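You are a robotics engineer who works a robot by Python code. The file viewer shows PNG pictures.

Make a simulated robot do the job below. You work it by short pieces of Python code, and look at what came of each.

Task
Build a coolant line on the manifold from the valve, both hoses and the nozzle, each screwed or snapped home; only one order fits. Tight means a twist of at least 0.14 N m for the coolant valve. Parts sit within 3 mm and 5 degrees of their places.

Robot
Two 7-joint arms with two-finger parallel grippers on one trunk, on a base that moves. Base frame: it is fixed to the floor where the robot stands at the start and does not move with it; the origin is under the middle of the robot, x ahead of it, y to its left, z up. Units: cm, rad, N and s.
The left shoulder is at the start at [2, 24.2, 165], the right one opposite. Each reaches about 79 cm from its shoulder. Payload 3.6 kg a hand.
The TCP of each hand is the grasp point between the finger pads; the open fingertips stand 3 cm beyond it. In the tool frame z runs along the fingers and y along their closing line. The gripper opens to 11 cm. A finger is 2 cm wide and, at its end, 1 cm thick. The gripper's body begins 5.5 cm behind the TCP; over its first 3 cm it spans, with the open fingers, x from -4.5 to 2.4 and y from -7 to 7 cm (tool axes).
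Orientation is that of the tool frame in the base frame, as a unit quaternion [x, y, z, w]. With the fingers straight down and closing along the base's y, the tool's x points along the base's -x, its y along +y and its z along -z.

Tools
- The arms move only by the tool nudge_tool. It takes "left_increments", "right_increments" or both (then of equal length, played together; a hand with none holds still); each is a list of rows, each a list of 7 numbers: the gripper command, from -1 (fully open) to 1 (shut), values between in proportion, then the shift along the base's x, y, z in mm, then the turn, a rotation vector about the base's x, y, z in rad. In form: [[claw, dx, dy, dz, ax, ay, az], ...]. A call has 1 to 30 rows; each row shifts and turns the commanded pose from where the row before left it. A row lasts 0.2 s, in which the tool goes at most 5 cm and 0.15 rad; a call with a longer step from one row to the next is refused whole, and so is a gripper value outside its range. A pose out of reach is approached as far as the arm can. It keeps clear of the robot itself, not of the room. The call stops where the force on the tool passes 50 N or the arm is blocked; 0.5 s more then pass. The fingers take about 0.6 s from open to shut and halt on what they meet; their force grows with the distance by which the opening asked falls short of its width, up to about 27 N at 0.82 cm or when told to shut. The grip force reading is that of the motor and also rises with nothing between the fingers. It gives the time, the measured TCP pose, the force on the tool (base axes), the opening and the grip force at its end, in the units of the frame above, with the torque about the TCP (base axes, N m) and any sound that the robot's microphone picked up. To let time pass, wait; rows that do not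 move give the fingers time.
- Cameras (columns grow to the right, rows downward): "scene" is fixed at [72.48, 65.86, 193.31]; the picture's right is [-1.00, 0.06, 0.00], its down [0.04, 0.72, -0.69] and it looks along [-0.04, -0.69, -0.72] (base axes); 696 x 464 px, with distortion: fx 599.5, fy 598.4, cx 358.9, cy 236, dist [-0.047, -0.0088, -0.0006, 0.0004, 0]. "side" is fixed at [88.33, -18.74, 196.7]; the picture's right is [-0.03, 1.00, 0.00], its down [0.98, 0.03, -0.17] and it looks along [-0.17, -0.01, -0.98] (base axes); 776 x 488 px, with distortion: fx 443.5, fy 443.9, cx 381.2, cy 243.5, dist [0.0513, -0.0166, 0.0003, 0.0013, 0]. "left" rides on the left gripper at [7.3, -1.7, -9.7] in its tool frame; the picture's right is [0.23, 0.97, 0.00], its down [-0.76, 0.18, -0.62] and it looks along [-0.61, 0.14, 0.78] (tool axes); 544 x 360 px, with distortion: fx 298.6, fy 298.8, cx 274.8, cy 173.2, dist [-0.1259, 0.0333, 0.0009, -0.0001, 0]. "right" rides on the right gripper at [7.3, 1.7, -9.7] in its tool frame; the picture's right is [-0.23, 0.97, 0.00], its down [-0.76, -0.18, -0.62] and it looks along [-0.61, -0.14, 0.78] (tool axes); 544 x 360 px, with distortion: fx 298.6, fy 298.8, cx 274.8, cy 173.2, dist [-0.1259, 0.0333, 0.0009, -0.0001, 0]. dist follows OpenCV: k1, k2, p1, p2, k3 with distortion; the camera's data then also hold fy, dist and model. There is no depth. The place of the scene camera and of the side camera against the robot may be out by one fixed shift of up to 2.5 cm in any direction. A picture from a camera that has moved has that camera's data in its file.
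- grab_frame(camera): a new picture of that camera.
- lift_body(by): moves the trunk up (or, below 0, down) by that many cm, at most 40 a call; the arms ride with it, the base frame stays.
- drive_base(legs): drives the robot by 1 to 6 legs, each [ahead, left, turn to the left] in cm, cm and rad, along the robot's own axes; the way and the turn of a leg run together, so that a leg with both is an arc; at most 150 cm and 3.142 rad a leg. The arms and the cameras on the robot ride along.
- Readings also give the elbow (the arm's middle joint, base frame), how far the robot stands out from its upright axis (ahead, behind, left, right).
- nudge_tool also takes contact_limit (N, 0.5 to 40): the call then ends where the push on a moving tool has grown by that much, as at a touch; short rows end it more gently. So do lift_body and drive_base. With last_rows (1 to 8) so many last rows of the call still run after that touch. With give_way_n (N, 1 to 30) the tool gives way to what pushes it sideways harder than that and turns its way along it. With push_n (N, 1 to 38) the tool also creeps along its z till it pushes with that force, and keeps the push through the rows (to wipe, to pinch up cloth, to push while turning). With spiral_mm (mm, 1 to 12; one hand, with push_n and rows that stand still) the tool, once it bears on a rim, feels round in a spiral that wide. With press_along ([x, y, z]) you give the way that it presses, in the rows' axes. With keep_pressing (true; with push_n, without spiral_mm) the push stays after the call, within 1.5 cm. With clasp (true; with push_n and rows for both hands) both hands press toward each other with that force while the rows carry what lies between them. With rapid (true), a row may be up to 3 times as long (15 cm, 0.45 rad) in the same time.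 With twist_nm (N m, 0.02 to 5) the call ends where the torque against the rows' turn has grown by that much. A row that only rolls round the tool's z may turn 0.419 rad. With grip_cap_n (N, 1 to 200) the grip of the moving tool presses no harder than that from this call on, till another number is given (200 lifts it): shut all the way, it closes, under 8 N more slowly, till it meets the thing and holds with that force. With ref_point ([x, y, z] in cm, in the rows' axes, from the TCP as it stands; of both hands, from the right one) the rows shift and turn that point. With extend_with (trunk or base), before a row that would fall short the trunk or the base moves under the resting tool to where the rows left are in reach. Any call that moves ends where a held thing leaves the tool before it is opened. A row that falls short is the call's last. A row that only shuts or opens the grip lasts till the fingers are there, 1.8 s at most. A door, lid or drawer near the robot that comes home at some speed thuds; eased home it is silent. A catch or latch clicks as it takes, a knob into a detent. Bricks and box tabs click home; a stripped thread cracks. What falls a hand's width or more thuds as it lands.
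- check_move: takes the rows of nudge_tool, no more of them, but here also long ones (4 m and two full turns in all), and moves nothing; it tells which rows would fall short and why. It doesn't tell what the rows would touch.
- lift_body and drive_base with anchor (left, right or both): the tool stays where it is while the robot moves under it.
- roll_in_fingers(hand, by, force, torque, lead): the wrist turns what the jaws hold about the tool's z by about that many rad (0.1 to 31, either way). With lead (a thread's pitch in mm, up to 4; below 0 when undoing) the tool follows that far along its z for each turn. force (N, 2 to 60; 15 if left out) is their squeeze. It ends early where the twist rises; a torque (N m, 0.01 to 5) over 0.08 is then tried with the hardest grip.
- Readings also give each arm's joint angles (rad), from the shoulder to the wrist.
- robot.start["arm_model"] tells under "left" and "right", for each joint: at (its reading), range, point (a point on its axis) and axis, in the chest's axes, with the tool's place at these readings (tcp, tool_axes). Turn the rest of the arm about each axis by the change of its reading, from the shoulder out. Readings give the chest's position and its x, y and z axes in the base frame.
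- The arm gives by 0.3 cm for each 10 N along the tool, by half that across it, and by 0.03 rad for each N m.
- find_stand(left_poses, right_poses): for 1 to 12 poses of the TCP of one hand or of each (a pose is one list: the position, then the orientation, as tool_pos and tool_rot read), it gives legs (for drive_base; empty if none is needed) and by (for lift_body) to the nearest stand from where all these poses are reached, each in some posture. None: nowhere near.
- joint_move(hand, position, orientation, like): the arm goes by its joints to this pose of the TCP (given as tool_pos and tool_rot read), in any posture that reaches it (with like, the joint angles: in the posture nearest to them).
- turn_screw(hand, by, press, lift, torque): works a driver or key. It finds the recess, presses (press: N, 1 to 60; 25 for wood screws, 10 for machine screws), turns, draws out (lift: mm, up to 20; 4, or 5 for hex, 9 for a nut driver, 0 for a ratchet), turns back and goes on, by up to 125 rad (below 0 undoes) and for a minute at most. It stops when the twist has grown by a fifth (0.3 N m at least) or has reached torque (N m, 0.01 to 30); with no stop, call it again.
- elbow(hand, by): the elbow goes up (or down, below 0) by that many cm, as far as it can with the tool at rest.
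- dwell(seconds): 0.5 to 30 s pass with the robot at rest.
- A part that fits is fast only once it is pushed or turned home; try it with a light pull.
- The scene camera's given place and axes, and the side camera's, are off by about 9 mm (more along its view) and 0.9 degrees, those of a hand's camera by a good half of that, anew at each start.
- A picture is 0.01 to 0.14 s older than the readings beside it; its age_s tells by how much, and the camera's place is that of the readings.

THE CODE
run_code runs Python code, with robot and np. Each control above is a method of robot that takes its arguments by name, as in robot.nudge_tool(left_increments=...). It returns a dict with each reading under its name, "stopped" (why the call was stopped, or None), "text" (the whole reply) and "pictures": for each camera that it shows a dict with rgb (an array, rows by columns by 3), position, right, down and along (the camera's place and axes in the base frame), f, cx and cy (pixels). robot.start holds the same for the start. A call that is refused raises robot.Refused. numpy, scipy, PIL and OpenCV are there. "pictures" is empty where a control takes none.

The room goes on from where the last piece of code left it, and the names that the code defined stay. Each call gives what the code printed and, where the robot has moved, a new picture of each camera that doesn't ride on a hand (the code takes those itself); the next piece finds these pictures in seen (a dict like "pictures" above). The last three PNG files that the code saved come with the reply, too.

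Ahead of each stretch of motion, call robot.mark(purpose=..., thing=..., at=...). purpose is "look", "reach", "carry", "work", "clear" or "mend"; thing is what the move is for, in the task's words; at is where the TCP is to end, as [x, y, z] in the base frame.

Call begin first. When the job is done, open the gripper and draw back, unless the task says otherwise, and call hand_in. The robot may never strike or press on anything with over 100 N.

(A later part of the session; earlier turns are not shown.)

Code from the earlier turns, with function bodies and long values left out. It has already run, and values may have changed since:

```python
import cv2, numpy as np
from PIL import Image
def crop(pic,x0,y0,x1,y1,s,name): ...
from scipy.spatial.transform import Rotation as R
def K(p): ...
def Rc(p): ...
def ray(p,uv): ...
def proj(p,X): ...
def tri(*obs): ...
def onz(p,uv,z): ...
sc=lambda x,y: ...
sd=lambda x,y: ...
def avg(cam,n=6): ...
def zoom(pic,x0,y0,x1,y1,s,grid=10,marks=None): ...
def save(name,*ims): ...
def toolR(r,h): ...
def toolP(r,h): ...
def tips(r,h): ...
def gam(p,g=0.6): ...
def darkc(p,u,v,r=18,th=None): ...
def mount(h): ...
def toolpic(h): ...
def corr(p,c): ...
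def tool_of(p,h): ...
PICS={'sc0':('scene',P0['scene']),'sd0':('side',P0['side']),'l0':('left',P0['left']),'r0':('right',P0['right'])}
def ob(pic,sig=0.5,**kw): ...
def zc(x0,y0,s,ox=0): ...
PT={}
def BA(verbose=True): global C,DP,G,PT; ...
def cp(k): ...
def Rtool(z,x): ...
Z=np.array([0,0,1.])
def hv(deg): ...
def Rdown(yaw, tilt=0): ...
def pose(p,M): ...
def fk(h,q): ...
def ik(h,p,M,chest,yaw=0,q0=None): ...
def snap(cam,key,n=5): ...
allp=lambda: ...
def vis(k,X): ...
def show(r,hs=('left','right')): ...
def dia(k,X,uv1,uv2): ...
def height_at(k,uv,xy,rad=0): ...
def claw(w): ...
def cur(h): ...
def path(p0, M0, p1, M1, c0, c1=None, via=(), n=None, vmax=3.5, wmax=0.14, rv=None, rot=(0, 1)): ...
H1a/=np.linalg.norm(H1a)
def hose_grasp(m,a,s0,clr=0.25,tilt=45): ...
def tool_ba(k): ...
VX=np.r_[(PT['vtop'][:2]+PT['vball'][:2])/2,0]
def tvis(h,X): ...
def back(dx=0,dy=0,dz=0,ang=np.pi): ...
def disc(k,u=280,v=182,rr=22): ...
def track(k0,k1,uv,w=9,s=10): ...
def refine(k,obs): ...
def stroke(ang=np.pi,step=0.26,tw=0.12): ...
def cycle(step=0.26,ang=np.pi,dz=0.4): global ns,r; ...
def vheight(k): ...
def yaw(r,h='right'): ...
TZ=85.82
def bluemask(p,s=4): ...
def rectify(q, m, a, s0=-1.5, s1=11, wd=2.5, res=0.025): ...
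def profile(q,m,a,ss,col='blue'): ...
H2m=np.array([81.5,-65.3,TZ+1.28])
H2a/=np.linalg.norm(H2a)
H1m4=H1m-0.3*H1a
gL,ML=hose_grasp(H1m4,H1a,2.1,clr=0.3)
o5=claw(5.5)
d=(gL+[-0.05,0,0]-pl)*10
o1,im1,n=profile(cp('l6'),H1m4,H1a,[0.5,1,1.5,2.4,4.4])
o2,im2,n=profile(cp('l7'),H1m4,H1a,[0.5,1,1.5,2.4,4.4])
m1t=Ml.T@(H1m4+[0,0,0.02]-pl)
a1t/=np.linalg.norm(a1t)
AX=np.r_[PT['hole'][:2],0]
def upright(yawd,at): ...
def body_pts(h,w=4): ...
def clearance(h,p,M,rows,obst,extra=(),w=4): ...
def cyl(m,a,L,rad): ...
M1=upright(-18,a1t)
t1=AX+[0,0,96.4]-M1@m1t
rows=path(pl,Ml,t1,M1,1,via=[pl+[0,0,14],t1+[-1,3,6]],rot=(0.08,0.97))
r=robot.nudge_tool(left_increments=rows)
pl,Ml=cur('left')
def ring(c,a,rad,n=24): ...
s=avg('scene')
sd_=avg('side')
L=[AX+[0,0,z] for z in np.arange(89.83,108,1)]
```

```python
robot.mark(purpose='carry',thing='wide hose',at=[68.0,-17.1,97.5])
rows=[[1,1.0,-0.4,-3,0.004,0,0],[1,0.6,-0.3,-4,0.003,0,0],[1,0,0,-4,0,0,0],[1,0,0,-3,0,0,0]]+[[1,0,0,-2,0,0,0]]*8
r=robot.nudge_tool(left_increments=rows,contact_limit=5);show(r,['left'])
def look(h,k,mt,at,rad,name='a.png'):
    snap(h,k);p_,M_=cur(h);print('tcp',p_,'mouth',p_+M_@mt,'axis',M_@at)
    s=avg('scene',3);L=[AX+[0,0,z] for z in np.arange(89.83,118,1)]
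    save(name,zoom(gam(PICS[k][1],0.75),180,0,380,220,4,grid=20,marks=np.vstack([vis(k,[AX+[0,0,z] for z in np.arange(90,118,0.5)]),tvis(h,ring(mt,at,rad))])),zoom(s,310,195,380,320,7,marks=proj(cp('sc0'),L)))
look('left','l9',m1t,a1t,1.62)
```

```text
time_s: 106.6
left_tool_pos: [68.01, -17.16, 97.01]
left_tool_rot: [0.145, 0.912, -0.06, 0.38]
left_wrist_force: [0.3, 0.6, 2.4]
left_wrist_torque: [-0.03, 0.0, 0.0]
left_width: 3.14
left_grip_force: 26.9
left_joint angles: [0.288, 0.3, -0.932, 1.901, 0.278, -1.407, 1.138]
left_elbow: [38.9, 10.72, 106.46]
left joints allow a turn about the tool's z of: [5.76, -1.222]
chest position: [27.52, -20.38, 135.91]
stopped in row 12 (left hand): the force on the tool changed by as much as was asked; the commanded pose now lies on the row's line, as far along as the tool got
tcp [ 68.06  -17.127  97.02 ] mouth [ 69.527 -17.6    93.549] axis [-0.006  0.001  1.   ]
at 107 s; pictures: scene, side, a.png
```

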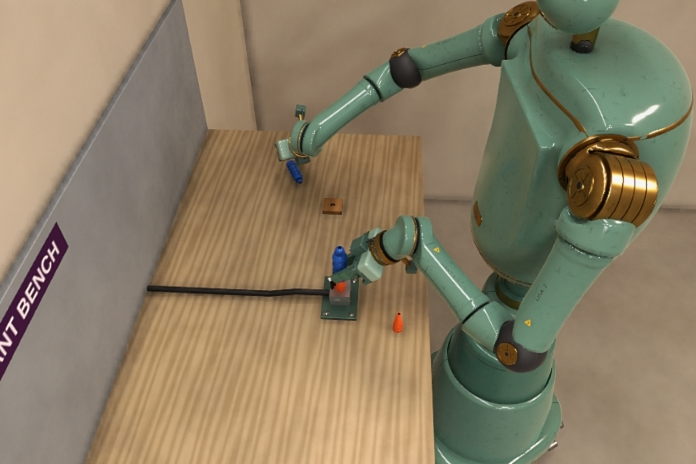

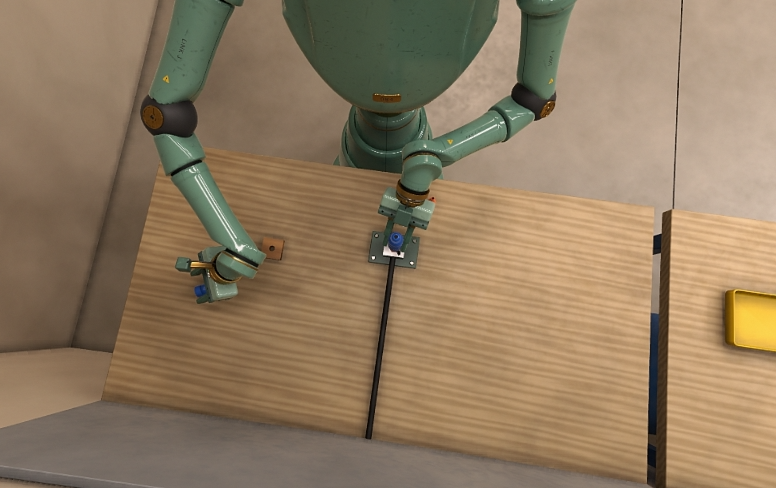

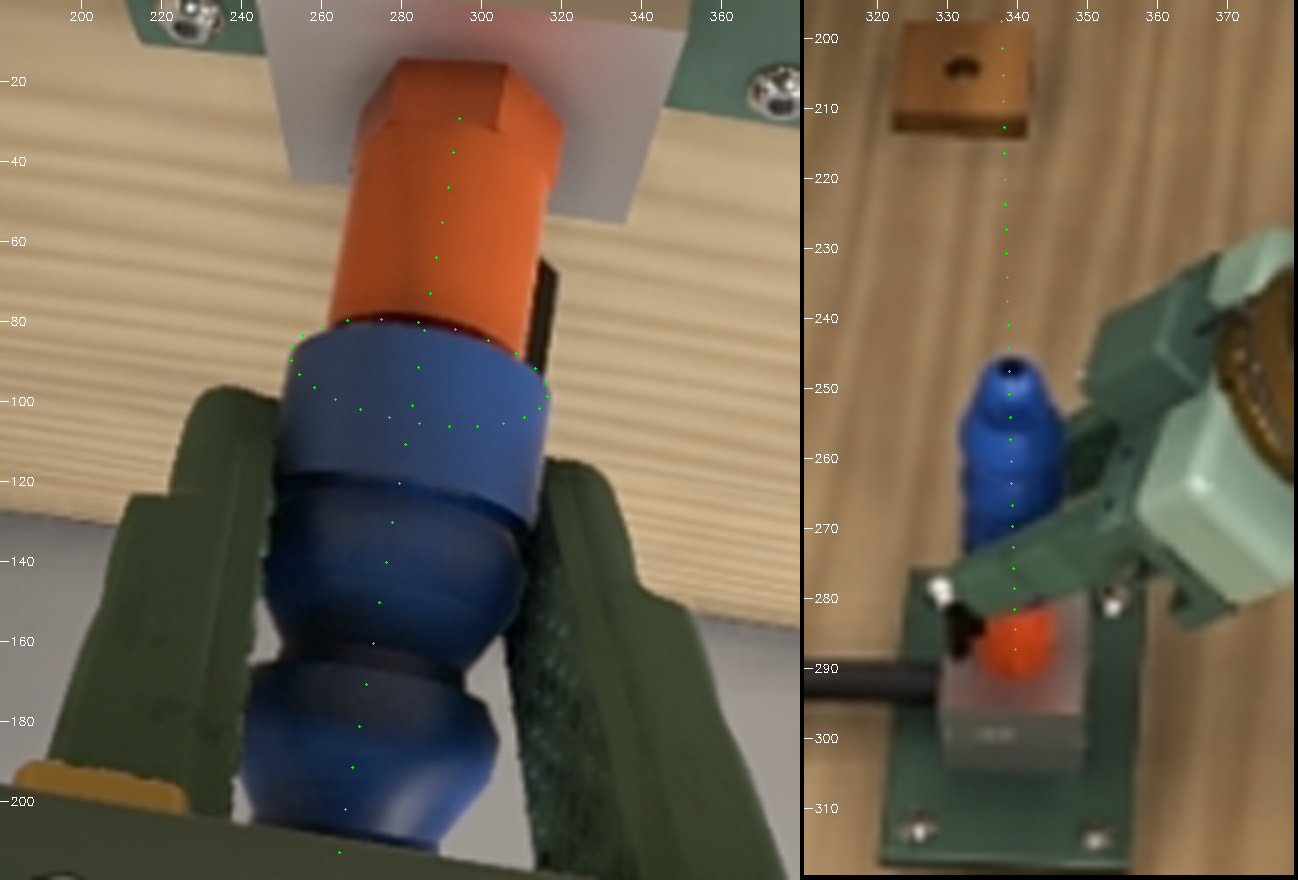

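```python
robot.mark(purpose='work',thing='wide hose',at=[68.0,-17.1,96.8])
h_=hv(-18)*0.12
r=robot.nudge_tool(left_increments=[[1,float(h_[0]),float(h_[1]),-1,0,0,0]]*7+[[1,0,0,0,0,0,0]]*2,contact_limit=26);show(r,['left'])
look('left','l10',m1t,a1t,1.62)
```

```text
time_s: 108.5
left_tool_pos: [68.11, -17.01, 97.0]
left_tool_rot: [0.145, 0.912, -0.06, 0.378]
left_wrist_force: [-0.6, 0.4, 15.2]
left_mean force: [-0.09, -1.23, 15.24]
left_wrist_torque: [-0.09, -0.03, 0.03]
left_width: 3.14
left_grip_force: 27.1
left_joint angles: [0.29, 0.298, -0.93, 1.895, 0.278, -1.4, 1.134]
left_elbow: [38.9, 10.72, 106.46]
left joints allow a turn about the tool's z of: [5.76, -1.222]
chest position: [27.4, -20.37, 135.85]
heard: snap
tcp [ 68.136 -17.149  97.06 ] mouth [ 69.592 -17.625  93.585] axis [-0.003  0.001  1.   ]
at 109 s; pictures: scene, side, a.png
```

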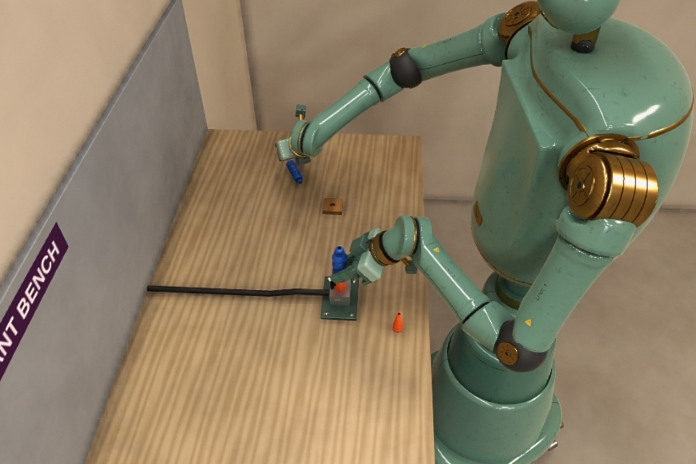

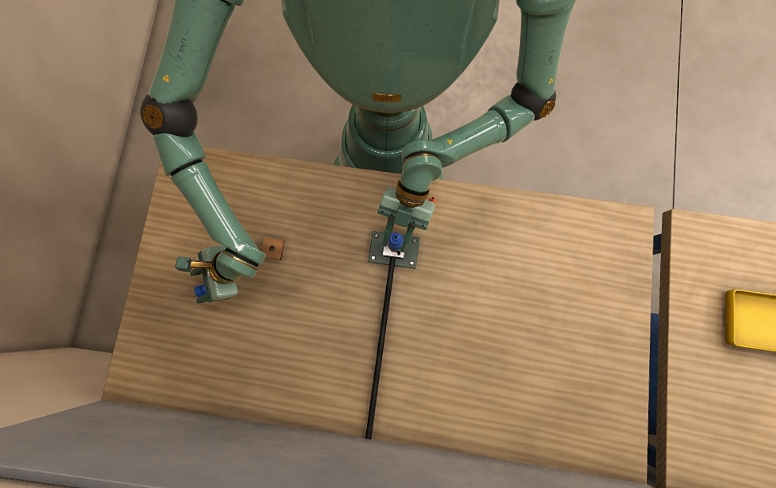

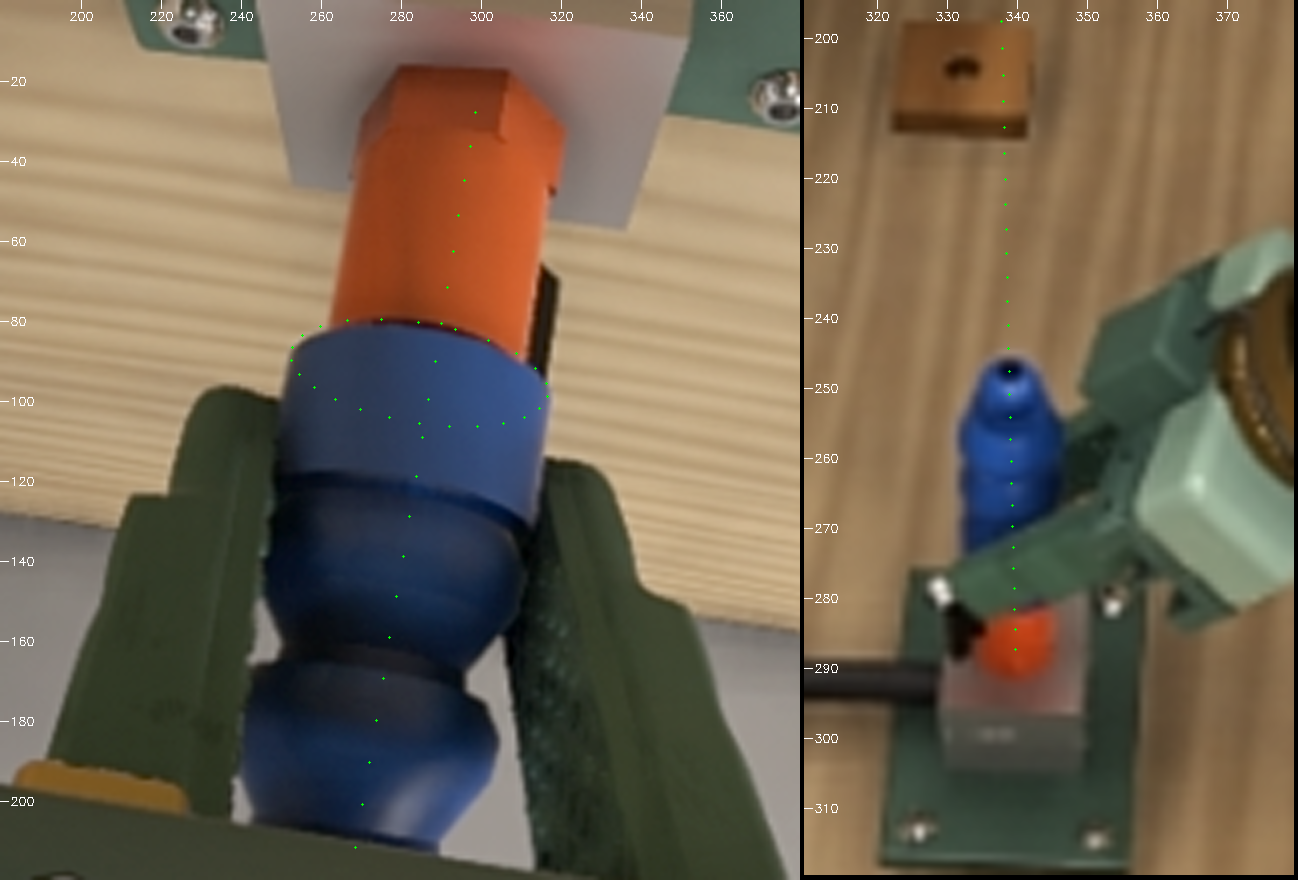

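```python
r=robot.nudge_tool(left_increments=[[1,-2.5*float(h_[0]),-2.5*float(h_[1]),2.5,0,0,0]]*4+[[1,0,0,0,0,0,0]]*3);show(r,['left'])
look('left','l11',m1t,a1t,1.62)
```

```text
time_s: 110.0
left_tool_pos: [68.14, -17.02, 97.01]
left_tool_rot: [0.146, 0.914, -0.06, 0.375]
left_wrist_force: [1.5, -3.0, -7.2]
left_mean force: [1.68, -3.34, -7.82]
left_wrist_torque: [-0.22, -0.05, 0.04]
left_width: 3.14
left_grip_force: 27.0
left_joint angles: [0.288, 0.295, -0.925, 1.901, 0.29, -1.415, 1.131]
left_elbow: [39.14, 10.84, 106.8]
left joints allow a turn about the tool's z of: [5.76, -1.222]
chest position: [27.62, -20.38, 135.84]
tcp [ 68.135 -17.091  96.98 ] mouth [ 69.564 -17.55   93.491] axis [ 0.005 -0.003  1.   ]
at 110 s; pictures: scene, side, a.png
```

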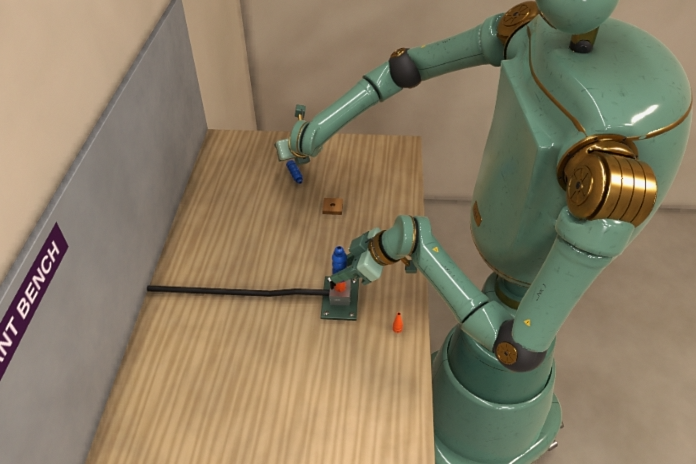

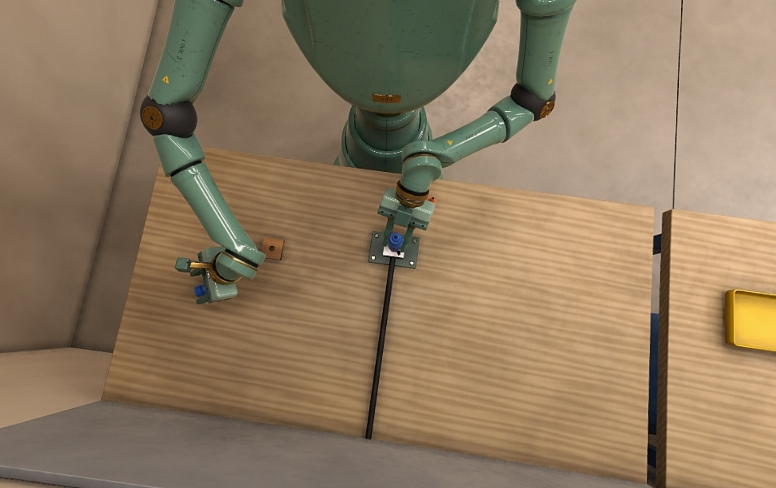

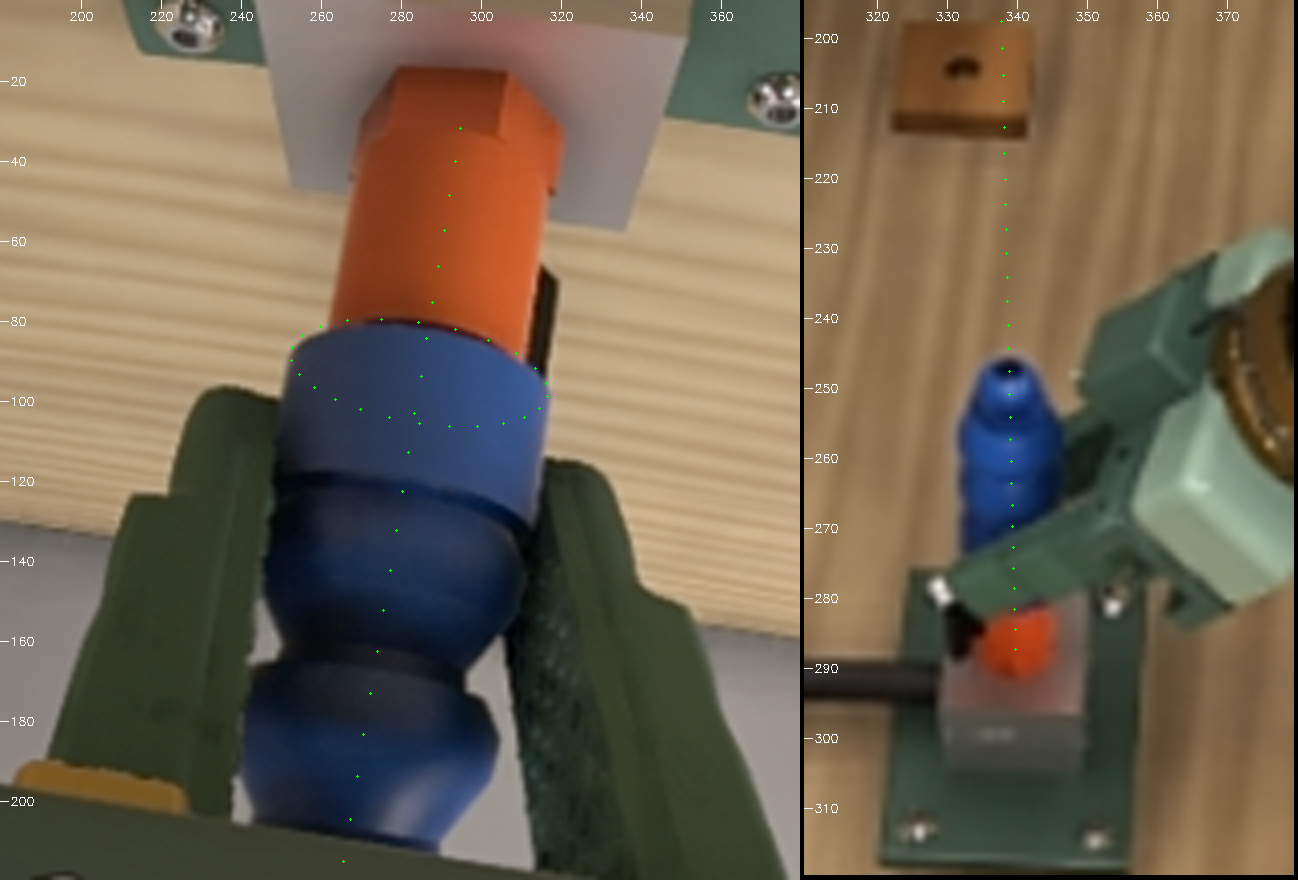

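```python
NX=np.r_[PT['ntop'][:2],TZ];MN=Rdown(-45,32);hN=hv(-45)
def noz_grasp(NX): return NX-0.45*hN+[0,0,0.3]-MN@np.array([1,0,3.])
gN=noz_grasp(NX);print(gN)
pl,Ml=cur('left');pr,Mr=cur('right')
n2=np.cross(H2a,Z)
H2m5=H2m+0.07*n2+0.1*H2a
gR,MR=hose_grasp(H2m5,H2a,1.9,clr=0.25);print(gR,n2)
pr=tool_of(PICS['r14'][1],'right')[0]
hb=-hv(-18)
rows1=[[o5,0,0,-2,0,0,0],[o5,0,0,0,0,0,0],[o5,*map(float,8*hb[:2]),3,0,0,0],[o5,*map(float,16*hb[:2]),5,0,0,0],[o5,*map(float,16*hb[:2]),4,0,0,0]]
p1=pl+4*hb+[0,0,1.3]
rowsL=path(p1,Ml,gN-2.5*hN+[0,0,7],MN,o5,via=[p1+4*hb+[0,0,1]],n=8)
rowsR=path(pr,Mr,gR+[0,0,0.7],MR,o5,n=8)
print(clearance('left',pl,Ml,rows1+rowsL,{'noz':(NX,1.1,91.3),'hose':(AX,1.62,102.8)},w=5.5))
print(robot.check_move(left_increments=rows1+rowsL+[[o5,*map(float,25*hN[:2]),-70,0,0,0],[o5,0,0,200,0,0,0],[o5,121,-90,60,0,0,0],[o5,0,0,-35,0,0,0]],right_increments=[[o5,0,0,0,0,0,0]]*5+rowsR+[[o5,0,0,-2,0,0,0]]*4)['text'])
```

```text
[56.464 -7.691 89.194]
[ 80.429 -62.057  88.898] [ 0.943  0.333 -0.   ]
{'noz': 2.9, 'hose': 1.1, 'table': 7.0}
left hand would fall short: row 15 (row 15: joint 4 at its end (1 is at the shoulder); short by 3.9 cm and 0.0 rad; another posture of the arm reaches the last pose; with extend_with the robot looks for a place from which the rows are in reach)
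at 110 s; pictures: scene, side
```

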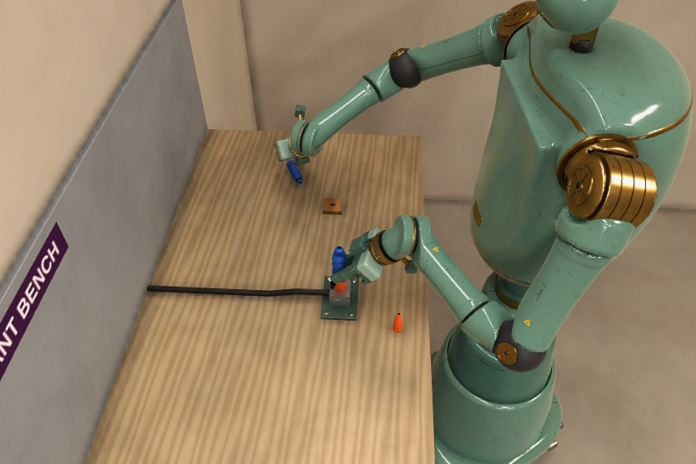

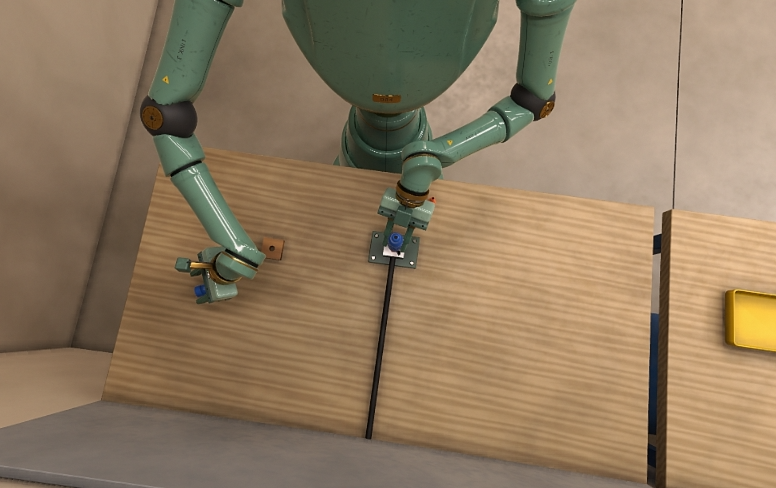

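```python
tN=gN+(AX-NX)*[1,1,0]+[0,0,111.8-TZ]
test=path(gN,MN,tN,MN,o5,via=[gN+[1,0,12],tN+[-2,8,6]],n=10,vmax=50)
t=robot.check_move(left_increments=rows1+rowsL+[[o5,*map(float,25*hN[:2]),-70,0,0,0]]+test+[[o5,0,0,-40,0,0,0]],right_increments=[[o5,0,0,0,0,0,0]]*5+rowsR+[[o5,0,0,-0.7,0,0,0]]*12)['text'];print(t)
if 'every row' in t:
    robot.mark(purpose='clear',thing='wide hose',at=list(map(float,gN-2.5*hN+[0,0,7])))
    rowsR=path(pr,Mr,gR+[0,0,0.7],MR,o5,n=11)
    # join the retreat and the way to the nozzle without a halt
    p2=gN-2.5*hN+[0,0,7]
    rowsL=[[o5,0,0,-2,0,0,0],[o5,0,0,0,0,0,0]]+path(pl+[0,0,0.1],Ml,p2,MN,o5,via=[pl+9*hb+[0,0,2.5]],n=11,rot=(0.25,1))
    print(clearance('left',pl,Ml,rowsL,{'noz':(NX,1.1,91.3),'hose':(AX,1.62,102.8)},w=5.5))
    r=robot.nudge_tool(left_increments=rowsL,right_increments=[[o5,0,0,0,0,0,0]]*2+rowsR);show(r)
    snap('left','l12');snap('right','r15')
    save('a.png',zoom(PICS['l12'][1],100,0,400,240,2.6,grid=20,marks=vis('l12',[NX,PT['ntop']])),zoom(PICS['r15'][1],150,20,400,240,3,grid=20))
    o2,im2,n=profile(cp('r15'),H2m5,H2a,[0.5,1,2,3.5,5]);print(o2.T,n);Image.fromarray(im2).save('b.png')
    print(tool_of(PICS['r15'][1],'right')[0],cur('right')[0],gR)
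    s=avg('scene');sd_=avg('side');L=[AX+[0,0,z] for z in np.arange(89.83,103,1)]
    save('c.png',zoom(s,310,220,380,320,8,marks=proj(cp('sc0'),L)),zoom(sd_,360,210,430,275,10,marks=proj(cp('sd0'),AX+[0,0,102.7])))
```

```text
every row is in reach
{'noz': 2.7, 'hose': 1.0, 'table': 7.0}
time_s: 113.7
left_tool_pos: [54.37, -5.97, 96.32]
left_tool_rot: [0.369, 0.887, -0.105, 0.256]
left_wrist_force: [0.6, 0.4, 0.7]
left_wrist_torque: [-0.02, 0.02, 0.04]
left_width: 5.53
left_grip_force: 0.0
left_joint angles: [0.154, 0.904, -0.97, 2.32, 0.684, -1.227, 0.759]
left_elbow: [33.92, 26.52, 114.84]
right_tool_pos: [80.57, -62.14, 89.57]
right_tool_rot: [0.754, -0.533, 0.315, 0.22]
right_wrist_force: [-1.0, 0.4, -0.5]
right_wrist_torque: [0.01, -0.03, 0.02]
right_width: 5.45
right_grip_force: 0.1
right_joint angles: [0.925, 0.476, -1.391, 0.838, 0.789, -1.491, -0.73]
right_elbow: [52.22, -56.55, 117.84]
left joints allow a turn about the tool's z of: [4.887, -3.142]
right joints allow a turn about the tool's z of: [4.538, -2.443]
chest position: [27.52, -20.25, 135.88]
[[0.5   1.    2.    3.5   5.   ]
 [0.062 0.05  0.062 0.062 0.062]
 [2.625 2.65  2.575 2.575 2.475]] [0.939 0.332 0.087]
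[ 80.652 -62.022  89.589] [ 80.611 -62.081  89.58 ] [ 80.429 -62.057  88.898]
at 114 s; pictures: scene, side, a.png, b.png, c.png
```

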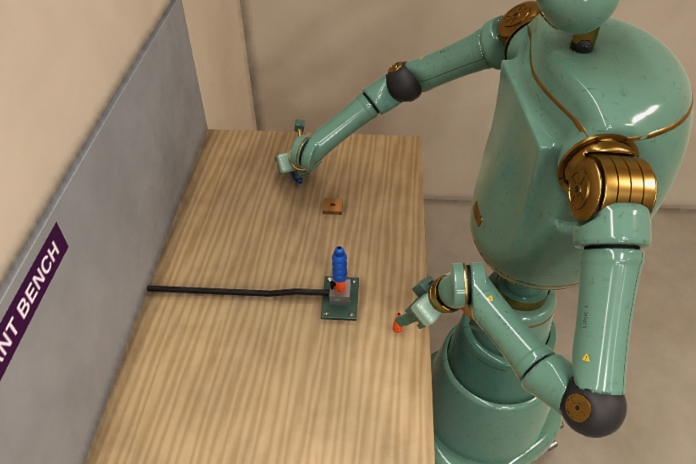

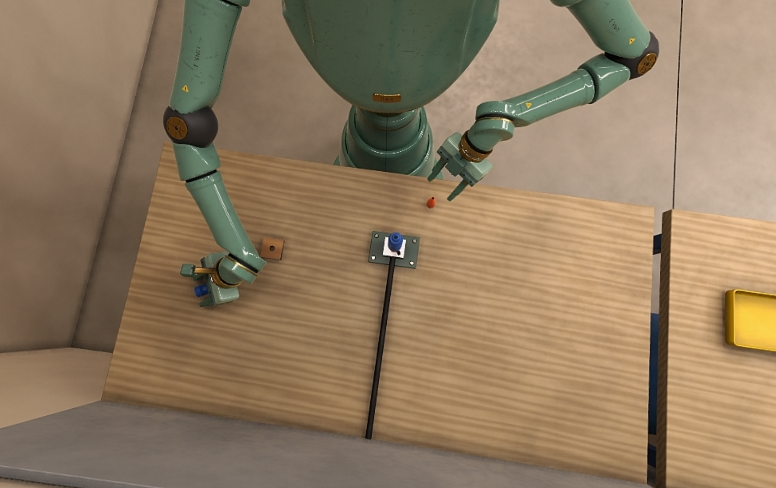

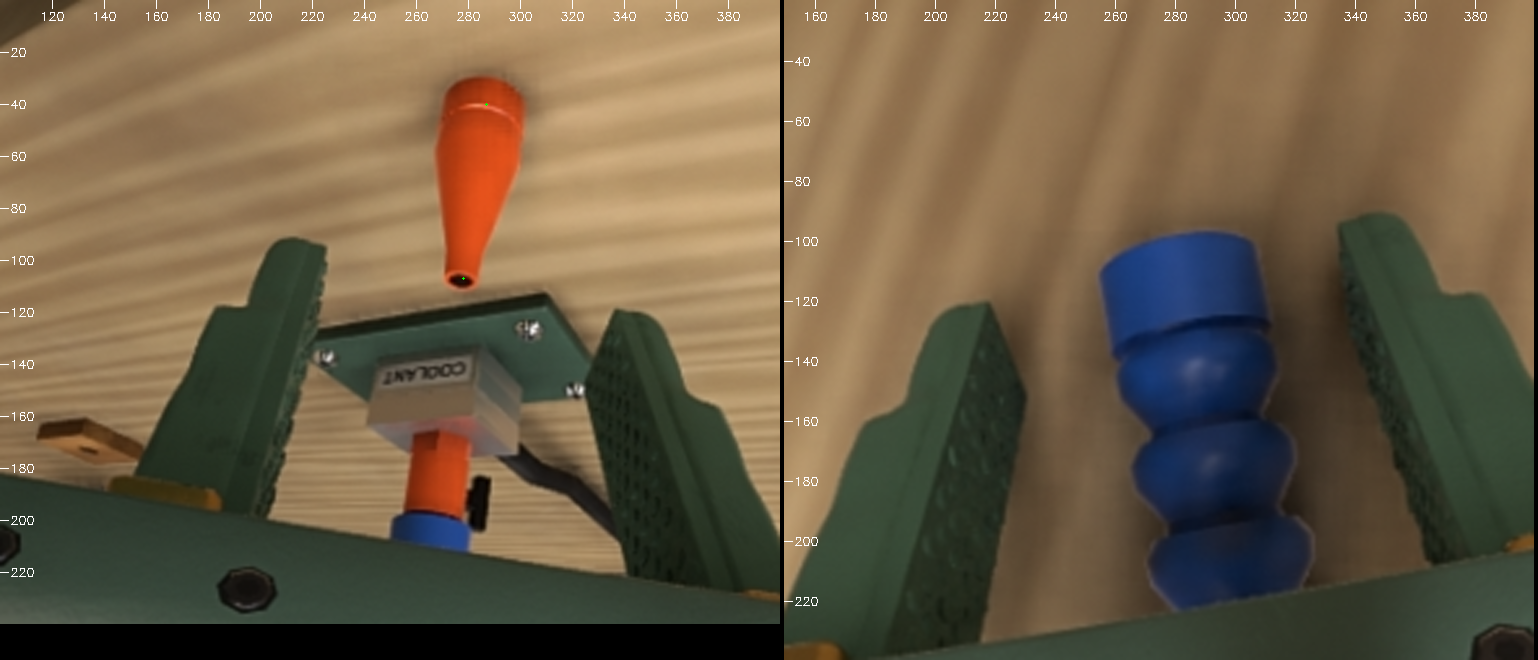

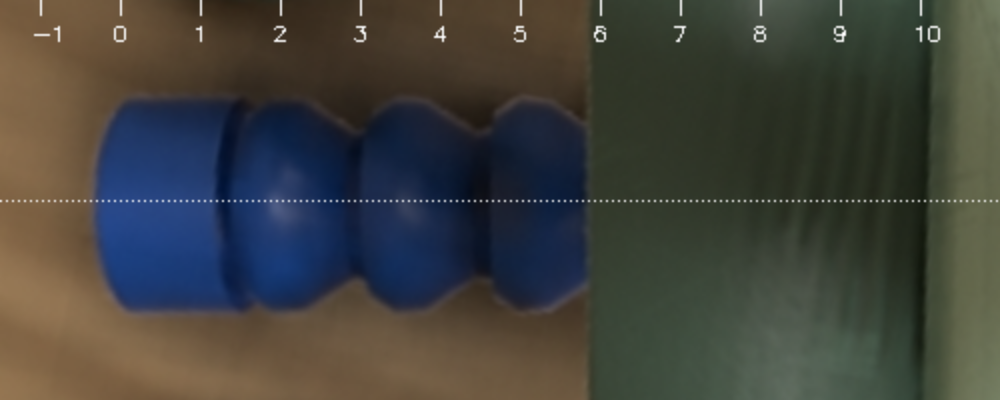

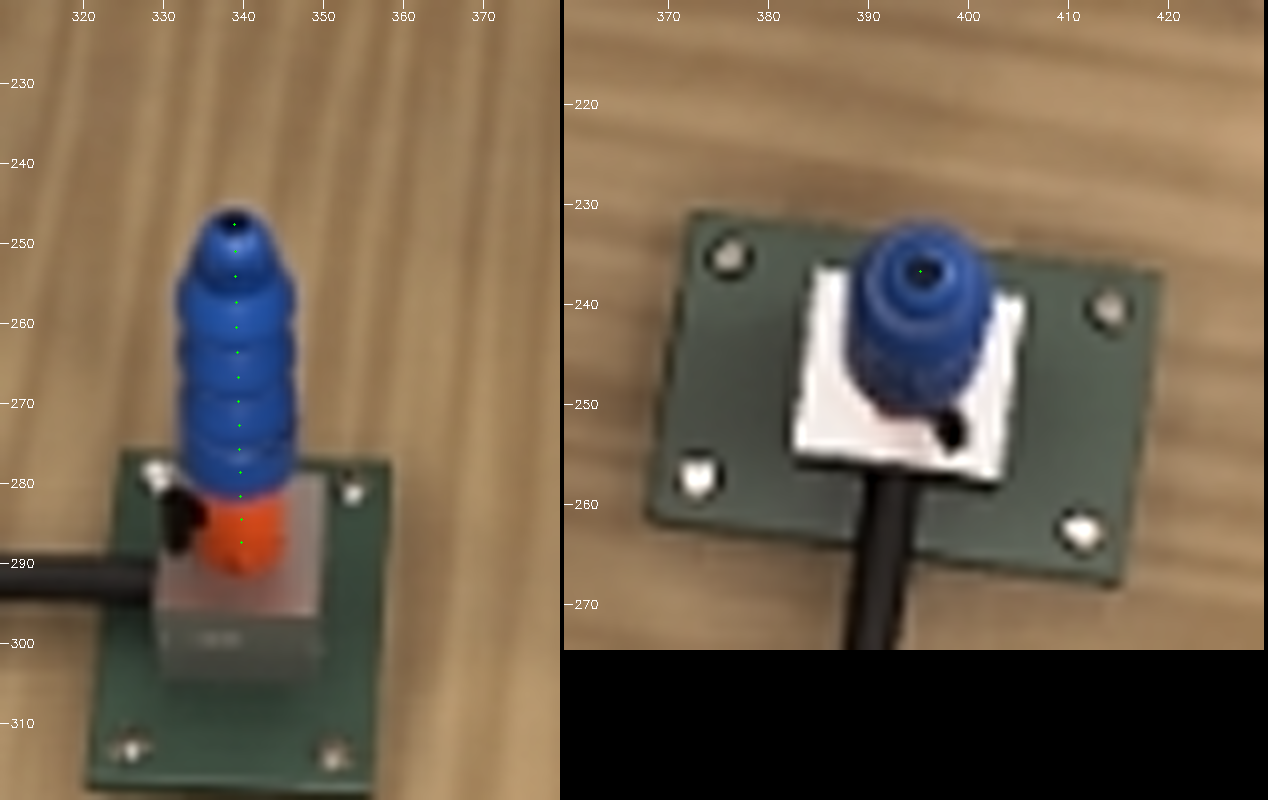

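```python
robot.mark(purpose='reach',thing='thin hose',at=list(map(float,gR)))
d=np.array([-1.6,-0.4,-6.7])
r=robot.nudge_tool(right_increments=[[claw(4.7),*map(float,d*0.6),0,0,0],[claw(3.9),*map(float,d*0.4),0,0,0],[claw(3.6),0,0,0,0,0,0],[1,0,0,0,0,0,0],[1,0,0,0,0,0,0]]);show(r,['right'])
snap('right','r16');pr,Mr=cur('right');print(pr,tool_of(PICS['r16'][1],'right')[0])
pc=tool_of(PICS['r15'][1],'right')[0]+d/10
m2t=Mr.T@(H2m5+[0,0,0.02]+0.05*H2a-(pr+pc)/2);m2t[1]=0;a2t=Mr.T@H2a;a2t[1]=0;a2t/=np.linalg.norm(a2t);print(m2t,a2t)
save('a.png',zoom(gam(PICS['r16'][1],0.75),180,60,380,240,5,grid=20,marks=tvis('right',np.vstack([ring(m2t,a2t,1.3),[m2t+s*a2t for s in range(6)]]))))
for yw in(45,60,75):
    M2=upright(yw,a2t);t2=AX+[0,0,103.9]-M2@m2t
    rows=path(pr,Mr,t2,M2,1,via=[pr+[-2,4,18],t2+[0,-8,7]],rot=(0.08,0.9))
    print(yw,t2,len(rows),clearance('right',pr,Mr,rows,{'noz':(PT['ntop'],1.1,91.3),'hose':(AX,1.6,102.85),'holder':(VX,3.6,87)},[cyl(m2t,a2t,8.8,1.3)]))
    print(robot.check_move(right_increments=rows+[[1,0,0,-40,0,0,0]])['text'])
```

```text
time_s: 115.4
right_tool_pos: [80.28, -62.14, 88.78]
right_tool_rot: [0.754, -0.533, 0.314, 0.221]
right_wrist_force: [-0.8, -1.1, -0.1]
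right_mean force: [-0.03, -0.12, 0.14]
right_wrist_torque: [0.02, -0.01, 0.04]
right_width: 2.54
right_grip_force: 27.3
right_joint angles: [0.918, 0.466, -1.396, 0.817, 0.778, -1.471, -0.73]
right_elbow: [52.1, -56.18, 117.58]
right joints allow a turn about the tool's z of: [4.538, -2.443]
chest position: [27.52, -20.25, 135.88]
[ 80.35  -62.162  88.928] [ 80.42  -62.184  89.076]
[0.988 0.    3.552] [-0.705  0.    -0.709]
45 [ 68.121 -18.833 107.115] 23 {'noz': 16.9, 'hose': 1.0, 'holder': 6.4, 'table': 0.3}
every row is in reach
60 [ 68.495 -19.12  107.115] 22 {'noz': 16.9, 'hose': 1.0, 'holder': 6.5, 'table': 0.4}
every row is in reach
75 [ 68.929 -19.3   107.115] 22 {'noz': 17.2, 'hose': 1.0, 'holder': 6.5, 'table': 0.4}
every row is in reach
at 115 s; pictures: scene, side, a.png
```

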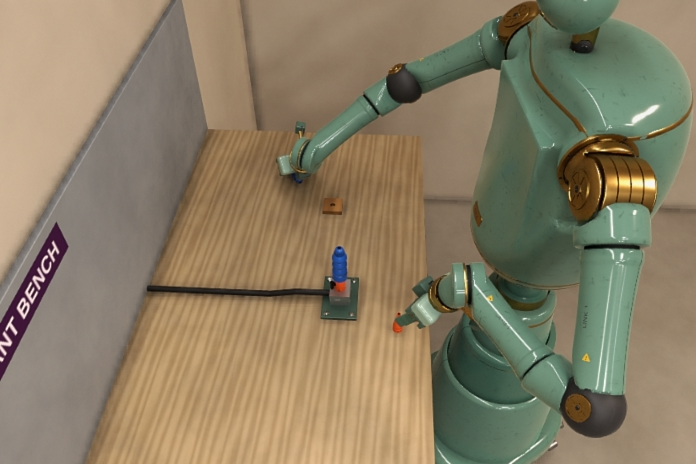

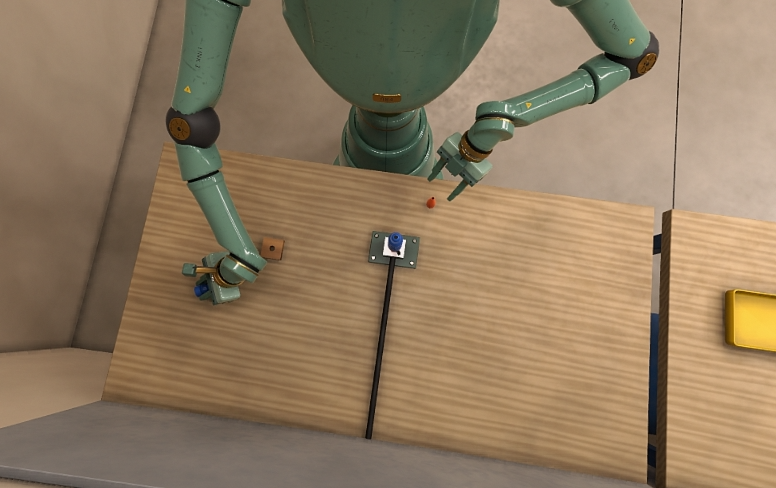

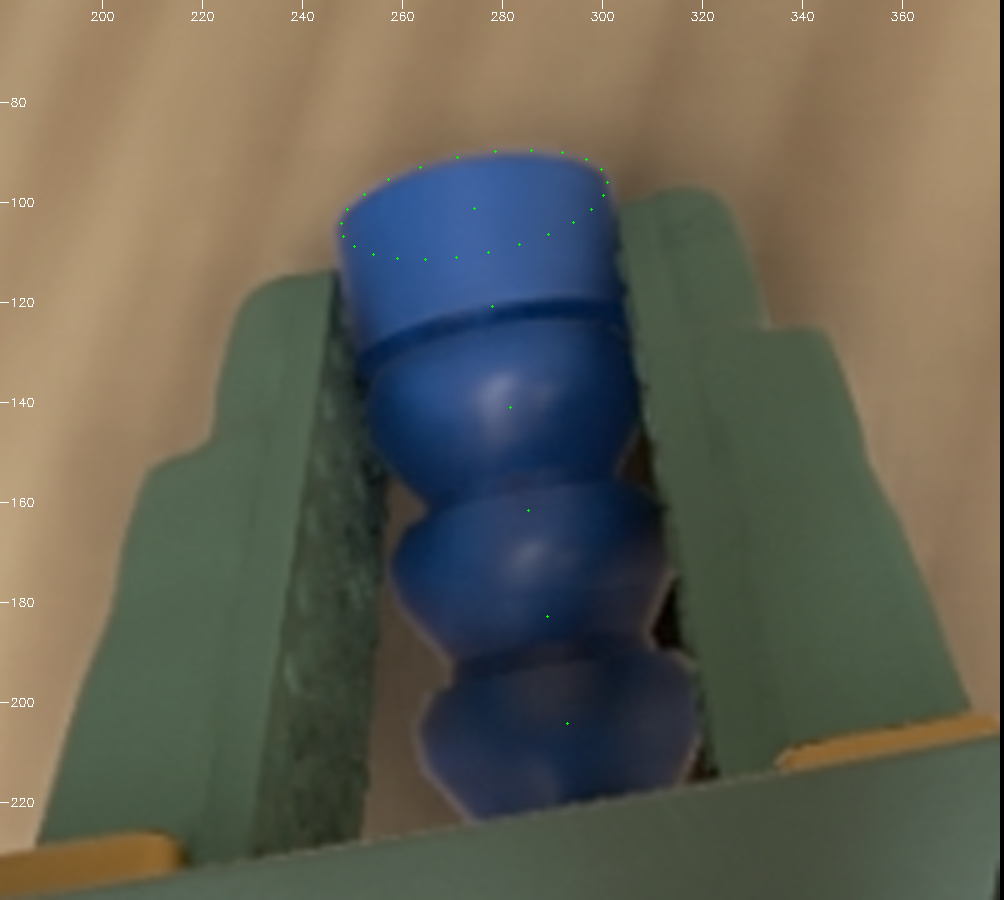

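```python
M2=upright(60,a2t);t2=AX+[0,0,103.9]-M2@m2t
rows=path((pr+pc)/2,Mr,t2,M2,1,via=[pr+[-2,4,18],t2+[0,-8,7]],rot=(0.08,0.9))
robot.mark(purpose='carry',thing='thin hose',at=list(map(float,t2)))
r=robot.nudge_tool(right_increments=rows);show(r,['right'])
look('right','r17',m2t,a2t,1.3)
s=avg('scene');sd_=avg('side');L=[AX+[0,0,z] for z in np.arange(89.7,113,1)]
save('c.png',zoom(s,315,200,365,280,10,marks=proj(cp('sc0'),L)),zoom(sd_,370,205,420,260,14,marks=proj(cp('sd0'),AX+[0,0,112.7])))
```

```text
time_s: 120.1
right_tool_pos: [68.3, -19.17, 107.03]
right_tool_rot: [-0.461, 0.801, 0.191, 0.331]
right_wrist_force: [-0.2, -0.4, 0.3]
right_wrist_torque: [-0.01, 0.01, 0.03]
right_width: 2.54
right_grip_force: 26.3
right_joint angles: [0.634, 0.396, -0.942, 1.963, 1.098, -1.363, 0.449]
right_elbow: [47.25, -54.82, 112.34]
right joints allow a turn about the tool's z of: [2.793, -5.411]
chest position: [27.51, -20.24, 135.91]
tcp [ 68.313 -19.154 107.048] mouth [ 69.219 -17.587 103.836] axis [-0.001 -0.002  1.   ]
at 120 s; pictures: scene, side, a.png, c.png
```

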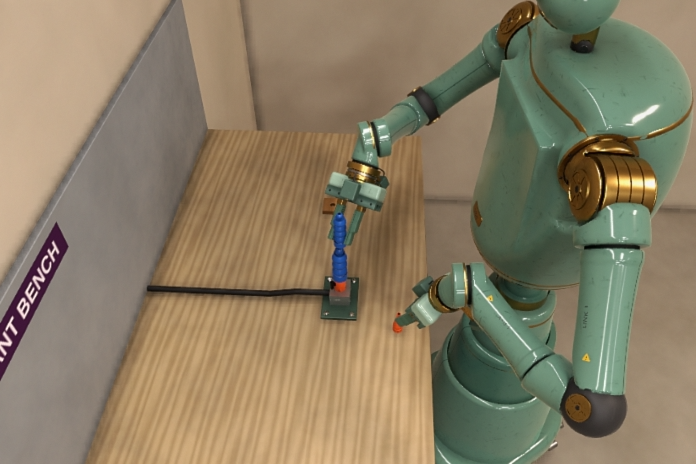

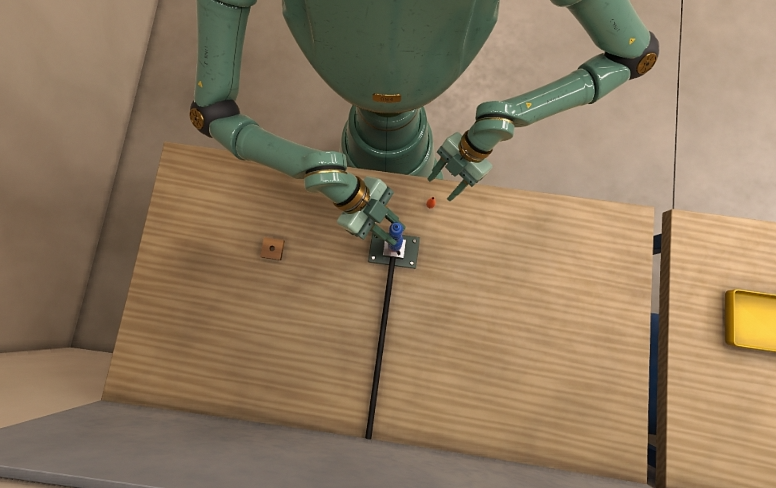

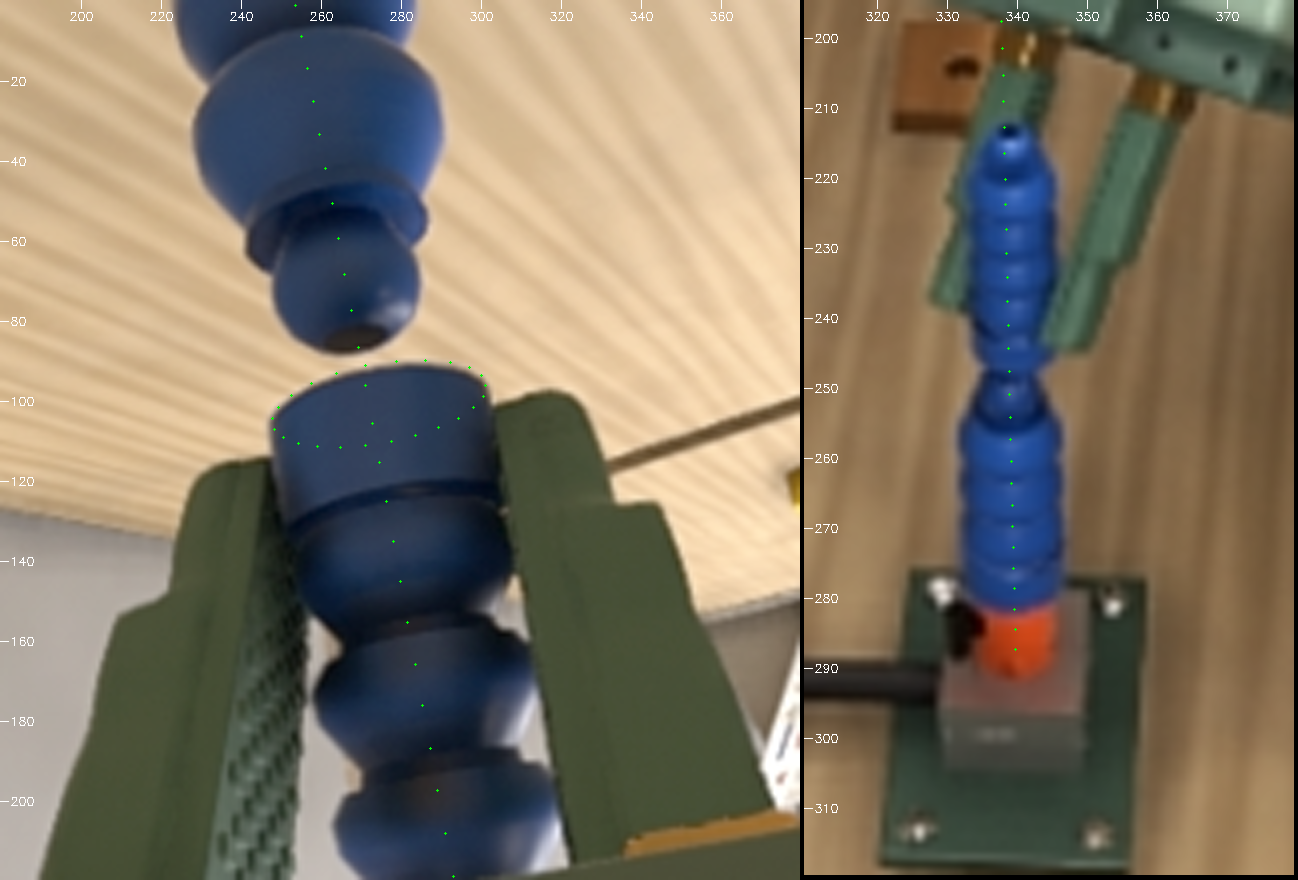

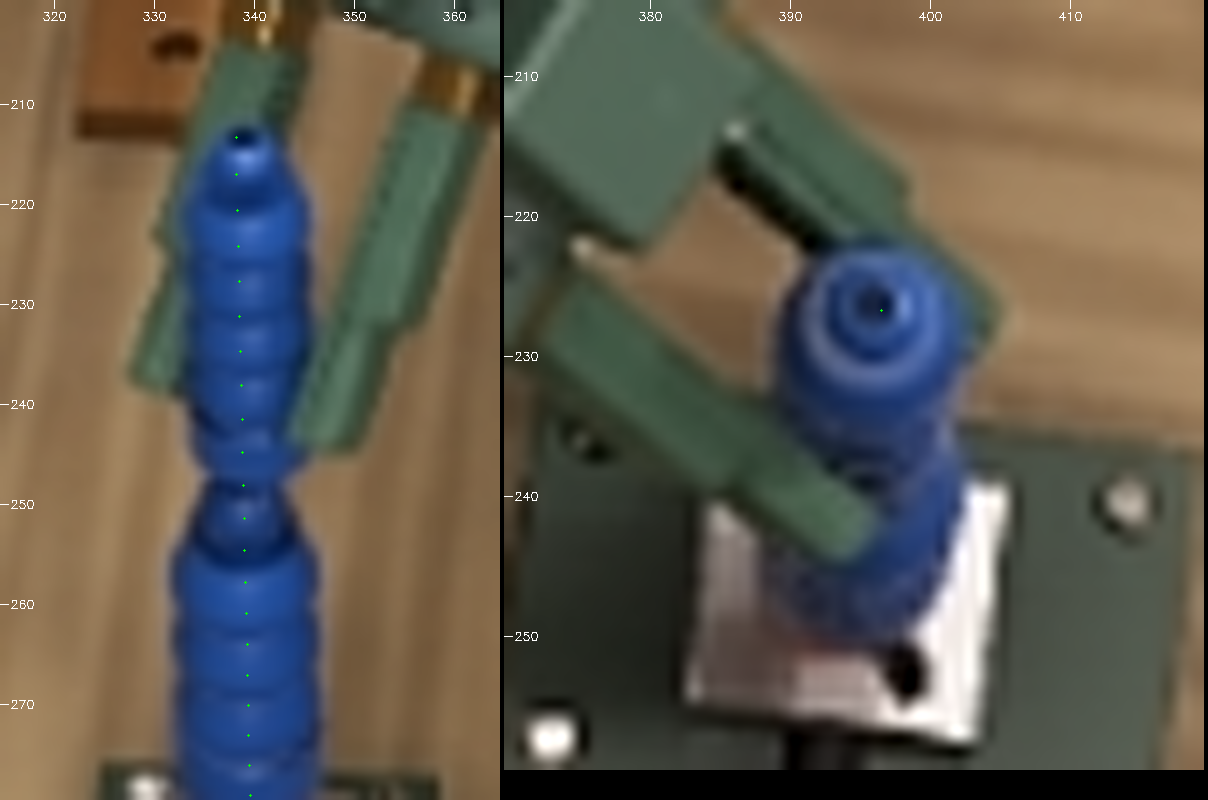

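```python
robot.mark(purpose='carry',thing='thin hose',at=[68.5,-19.05,104.6])
rows=[[1,1.0,0.7,-3,0,0,0],[1,0.7,0.4,-4,0,0,0],[1,0,0,-4,0,0,0],[1,0,0,-3,0,0,0]]+[[1,0,0,-2,0,0,0]]*8
r=robot.nudge_tool(right_increments=rows,contact_limit=5);show(r,['right'])
look('right','r18',m2t,a2t,1.3)
```

```text
time_s: 123.2
right_tool_pos: [68.35, -19.07, 104.67]
right_tool_rot: [-0.461, 0.799, 0.192, 0.334]
right_wrist_force: [0.5, 0.3, -0.9]
right_wrist_torque: [0.08, -0.12, 0.0]
right_width: 2.54
right_grip_force: 27.0
right_joint angles: [0.592, 0.396, -0.953, 1.915, 1.044, -1.271, 0.374]
right_elbow: [46.19, -54.81, 111.65]
right joints allow a turn about the tool's z of: [2.793, -5.411]
chest position: [27.51, -20.23, 135.9]
heard: snap, pop
stopped in row 12 (right hand): the force on the tool changed by as much as was asked; the commanded pose now lies on the row's line, as far along as the tool got
tcp [ 68.367 -19.123 104.69 ] mouth [ 69.291 -17.534 101.494] axis [-0.007 -0.008  1.   ]
at 123 s; pictures: scene, side, a.png
```

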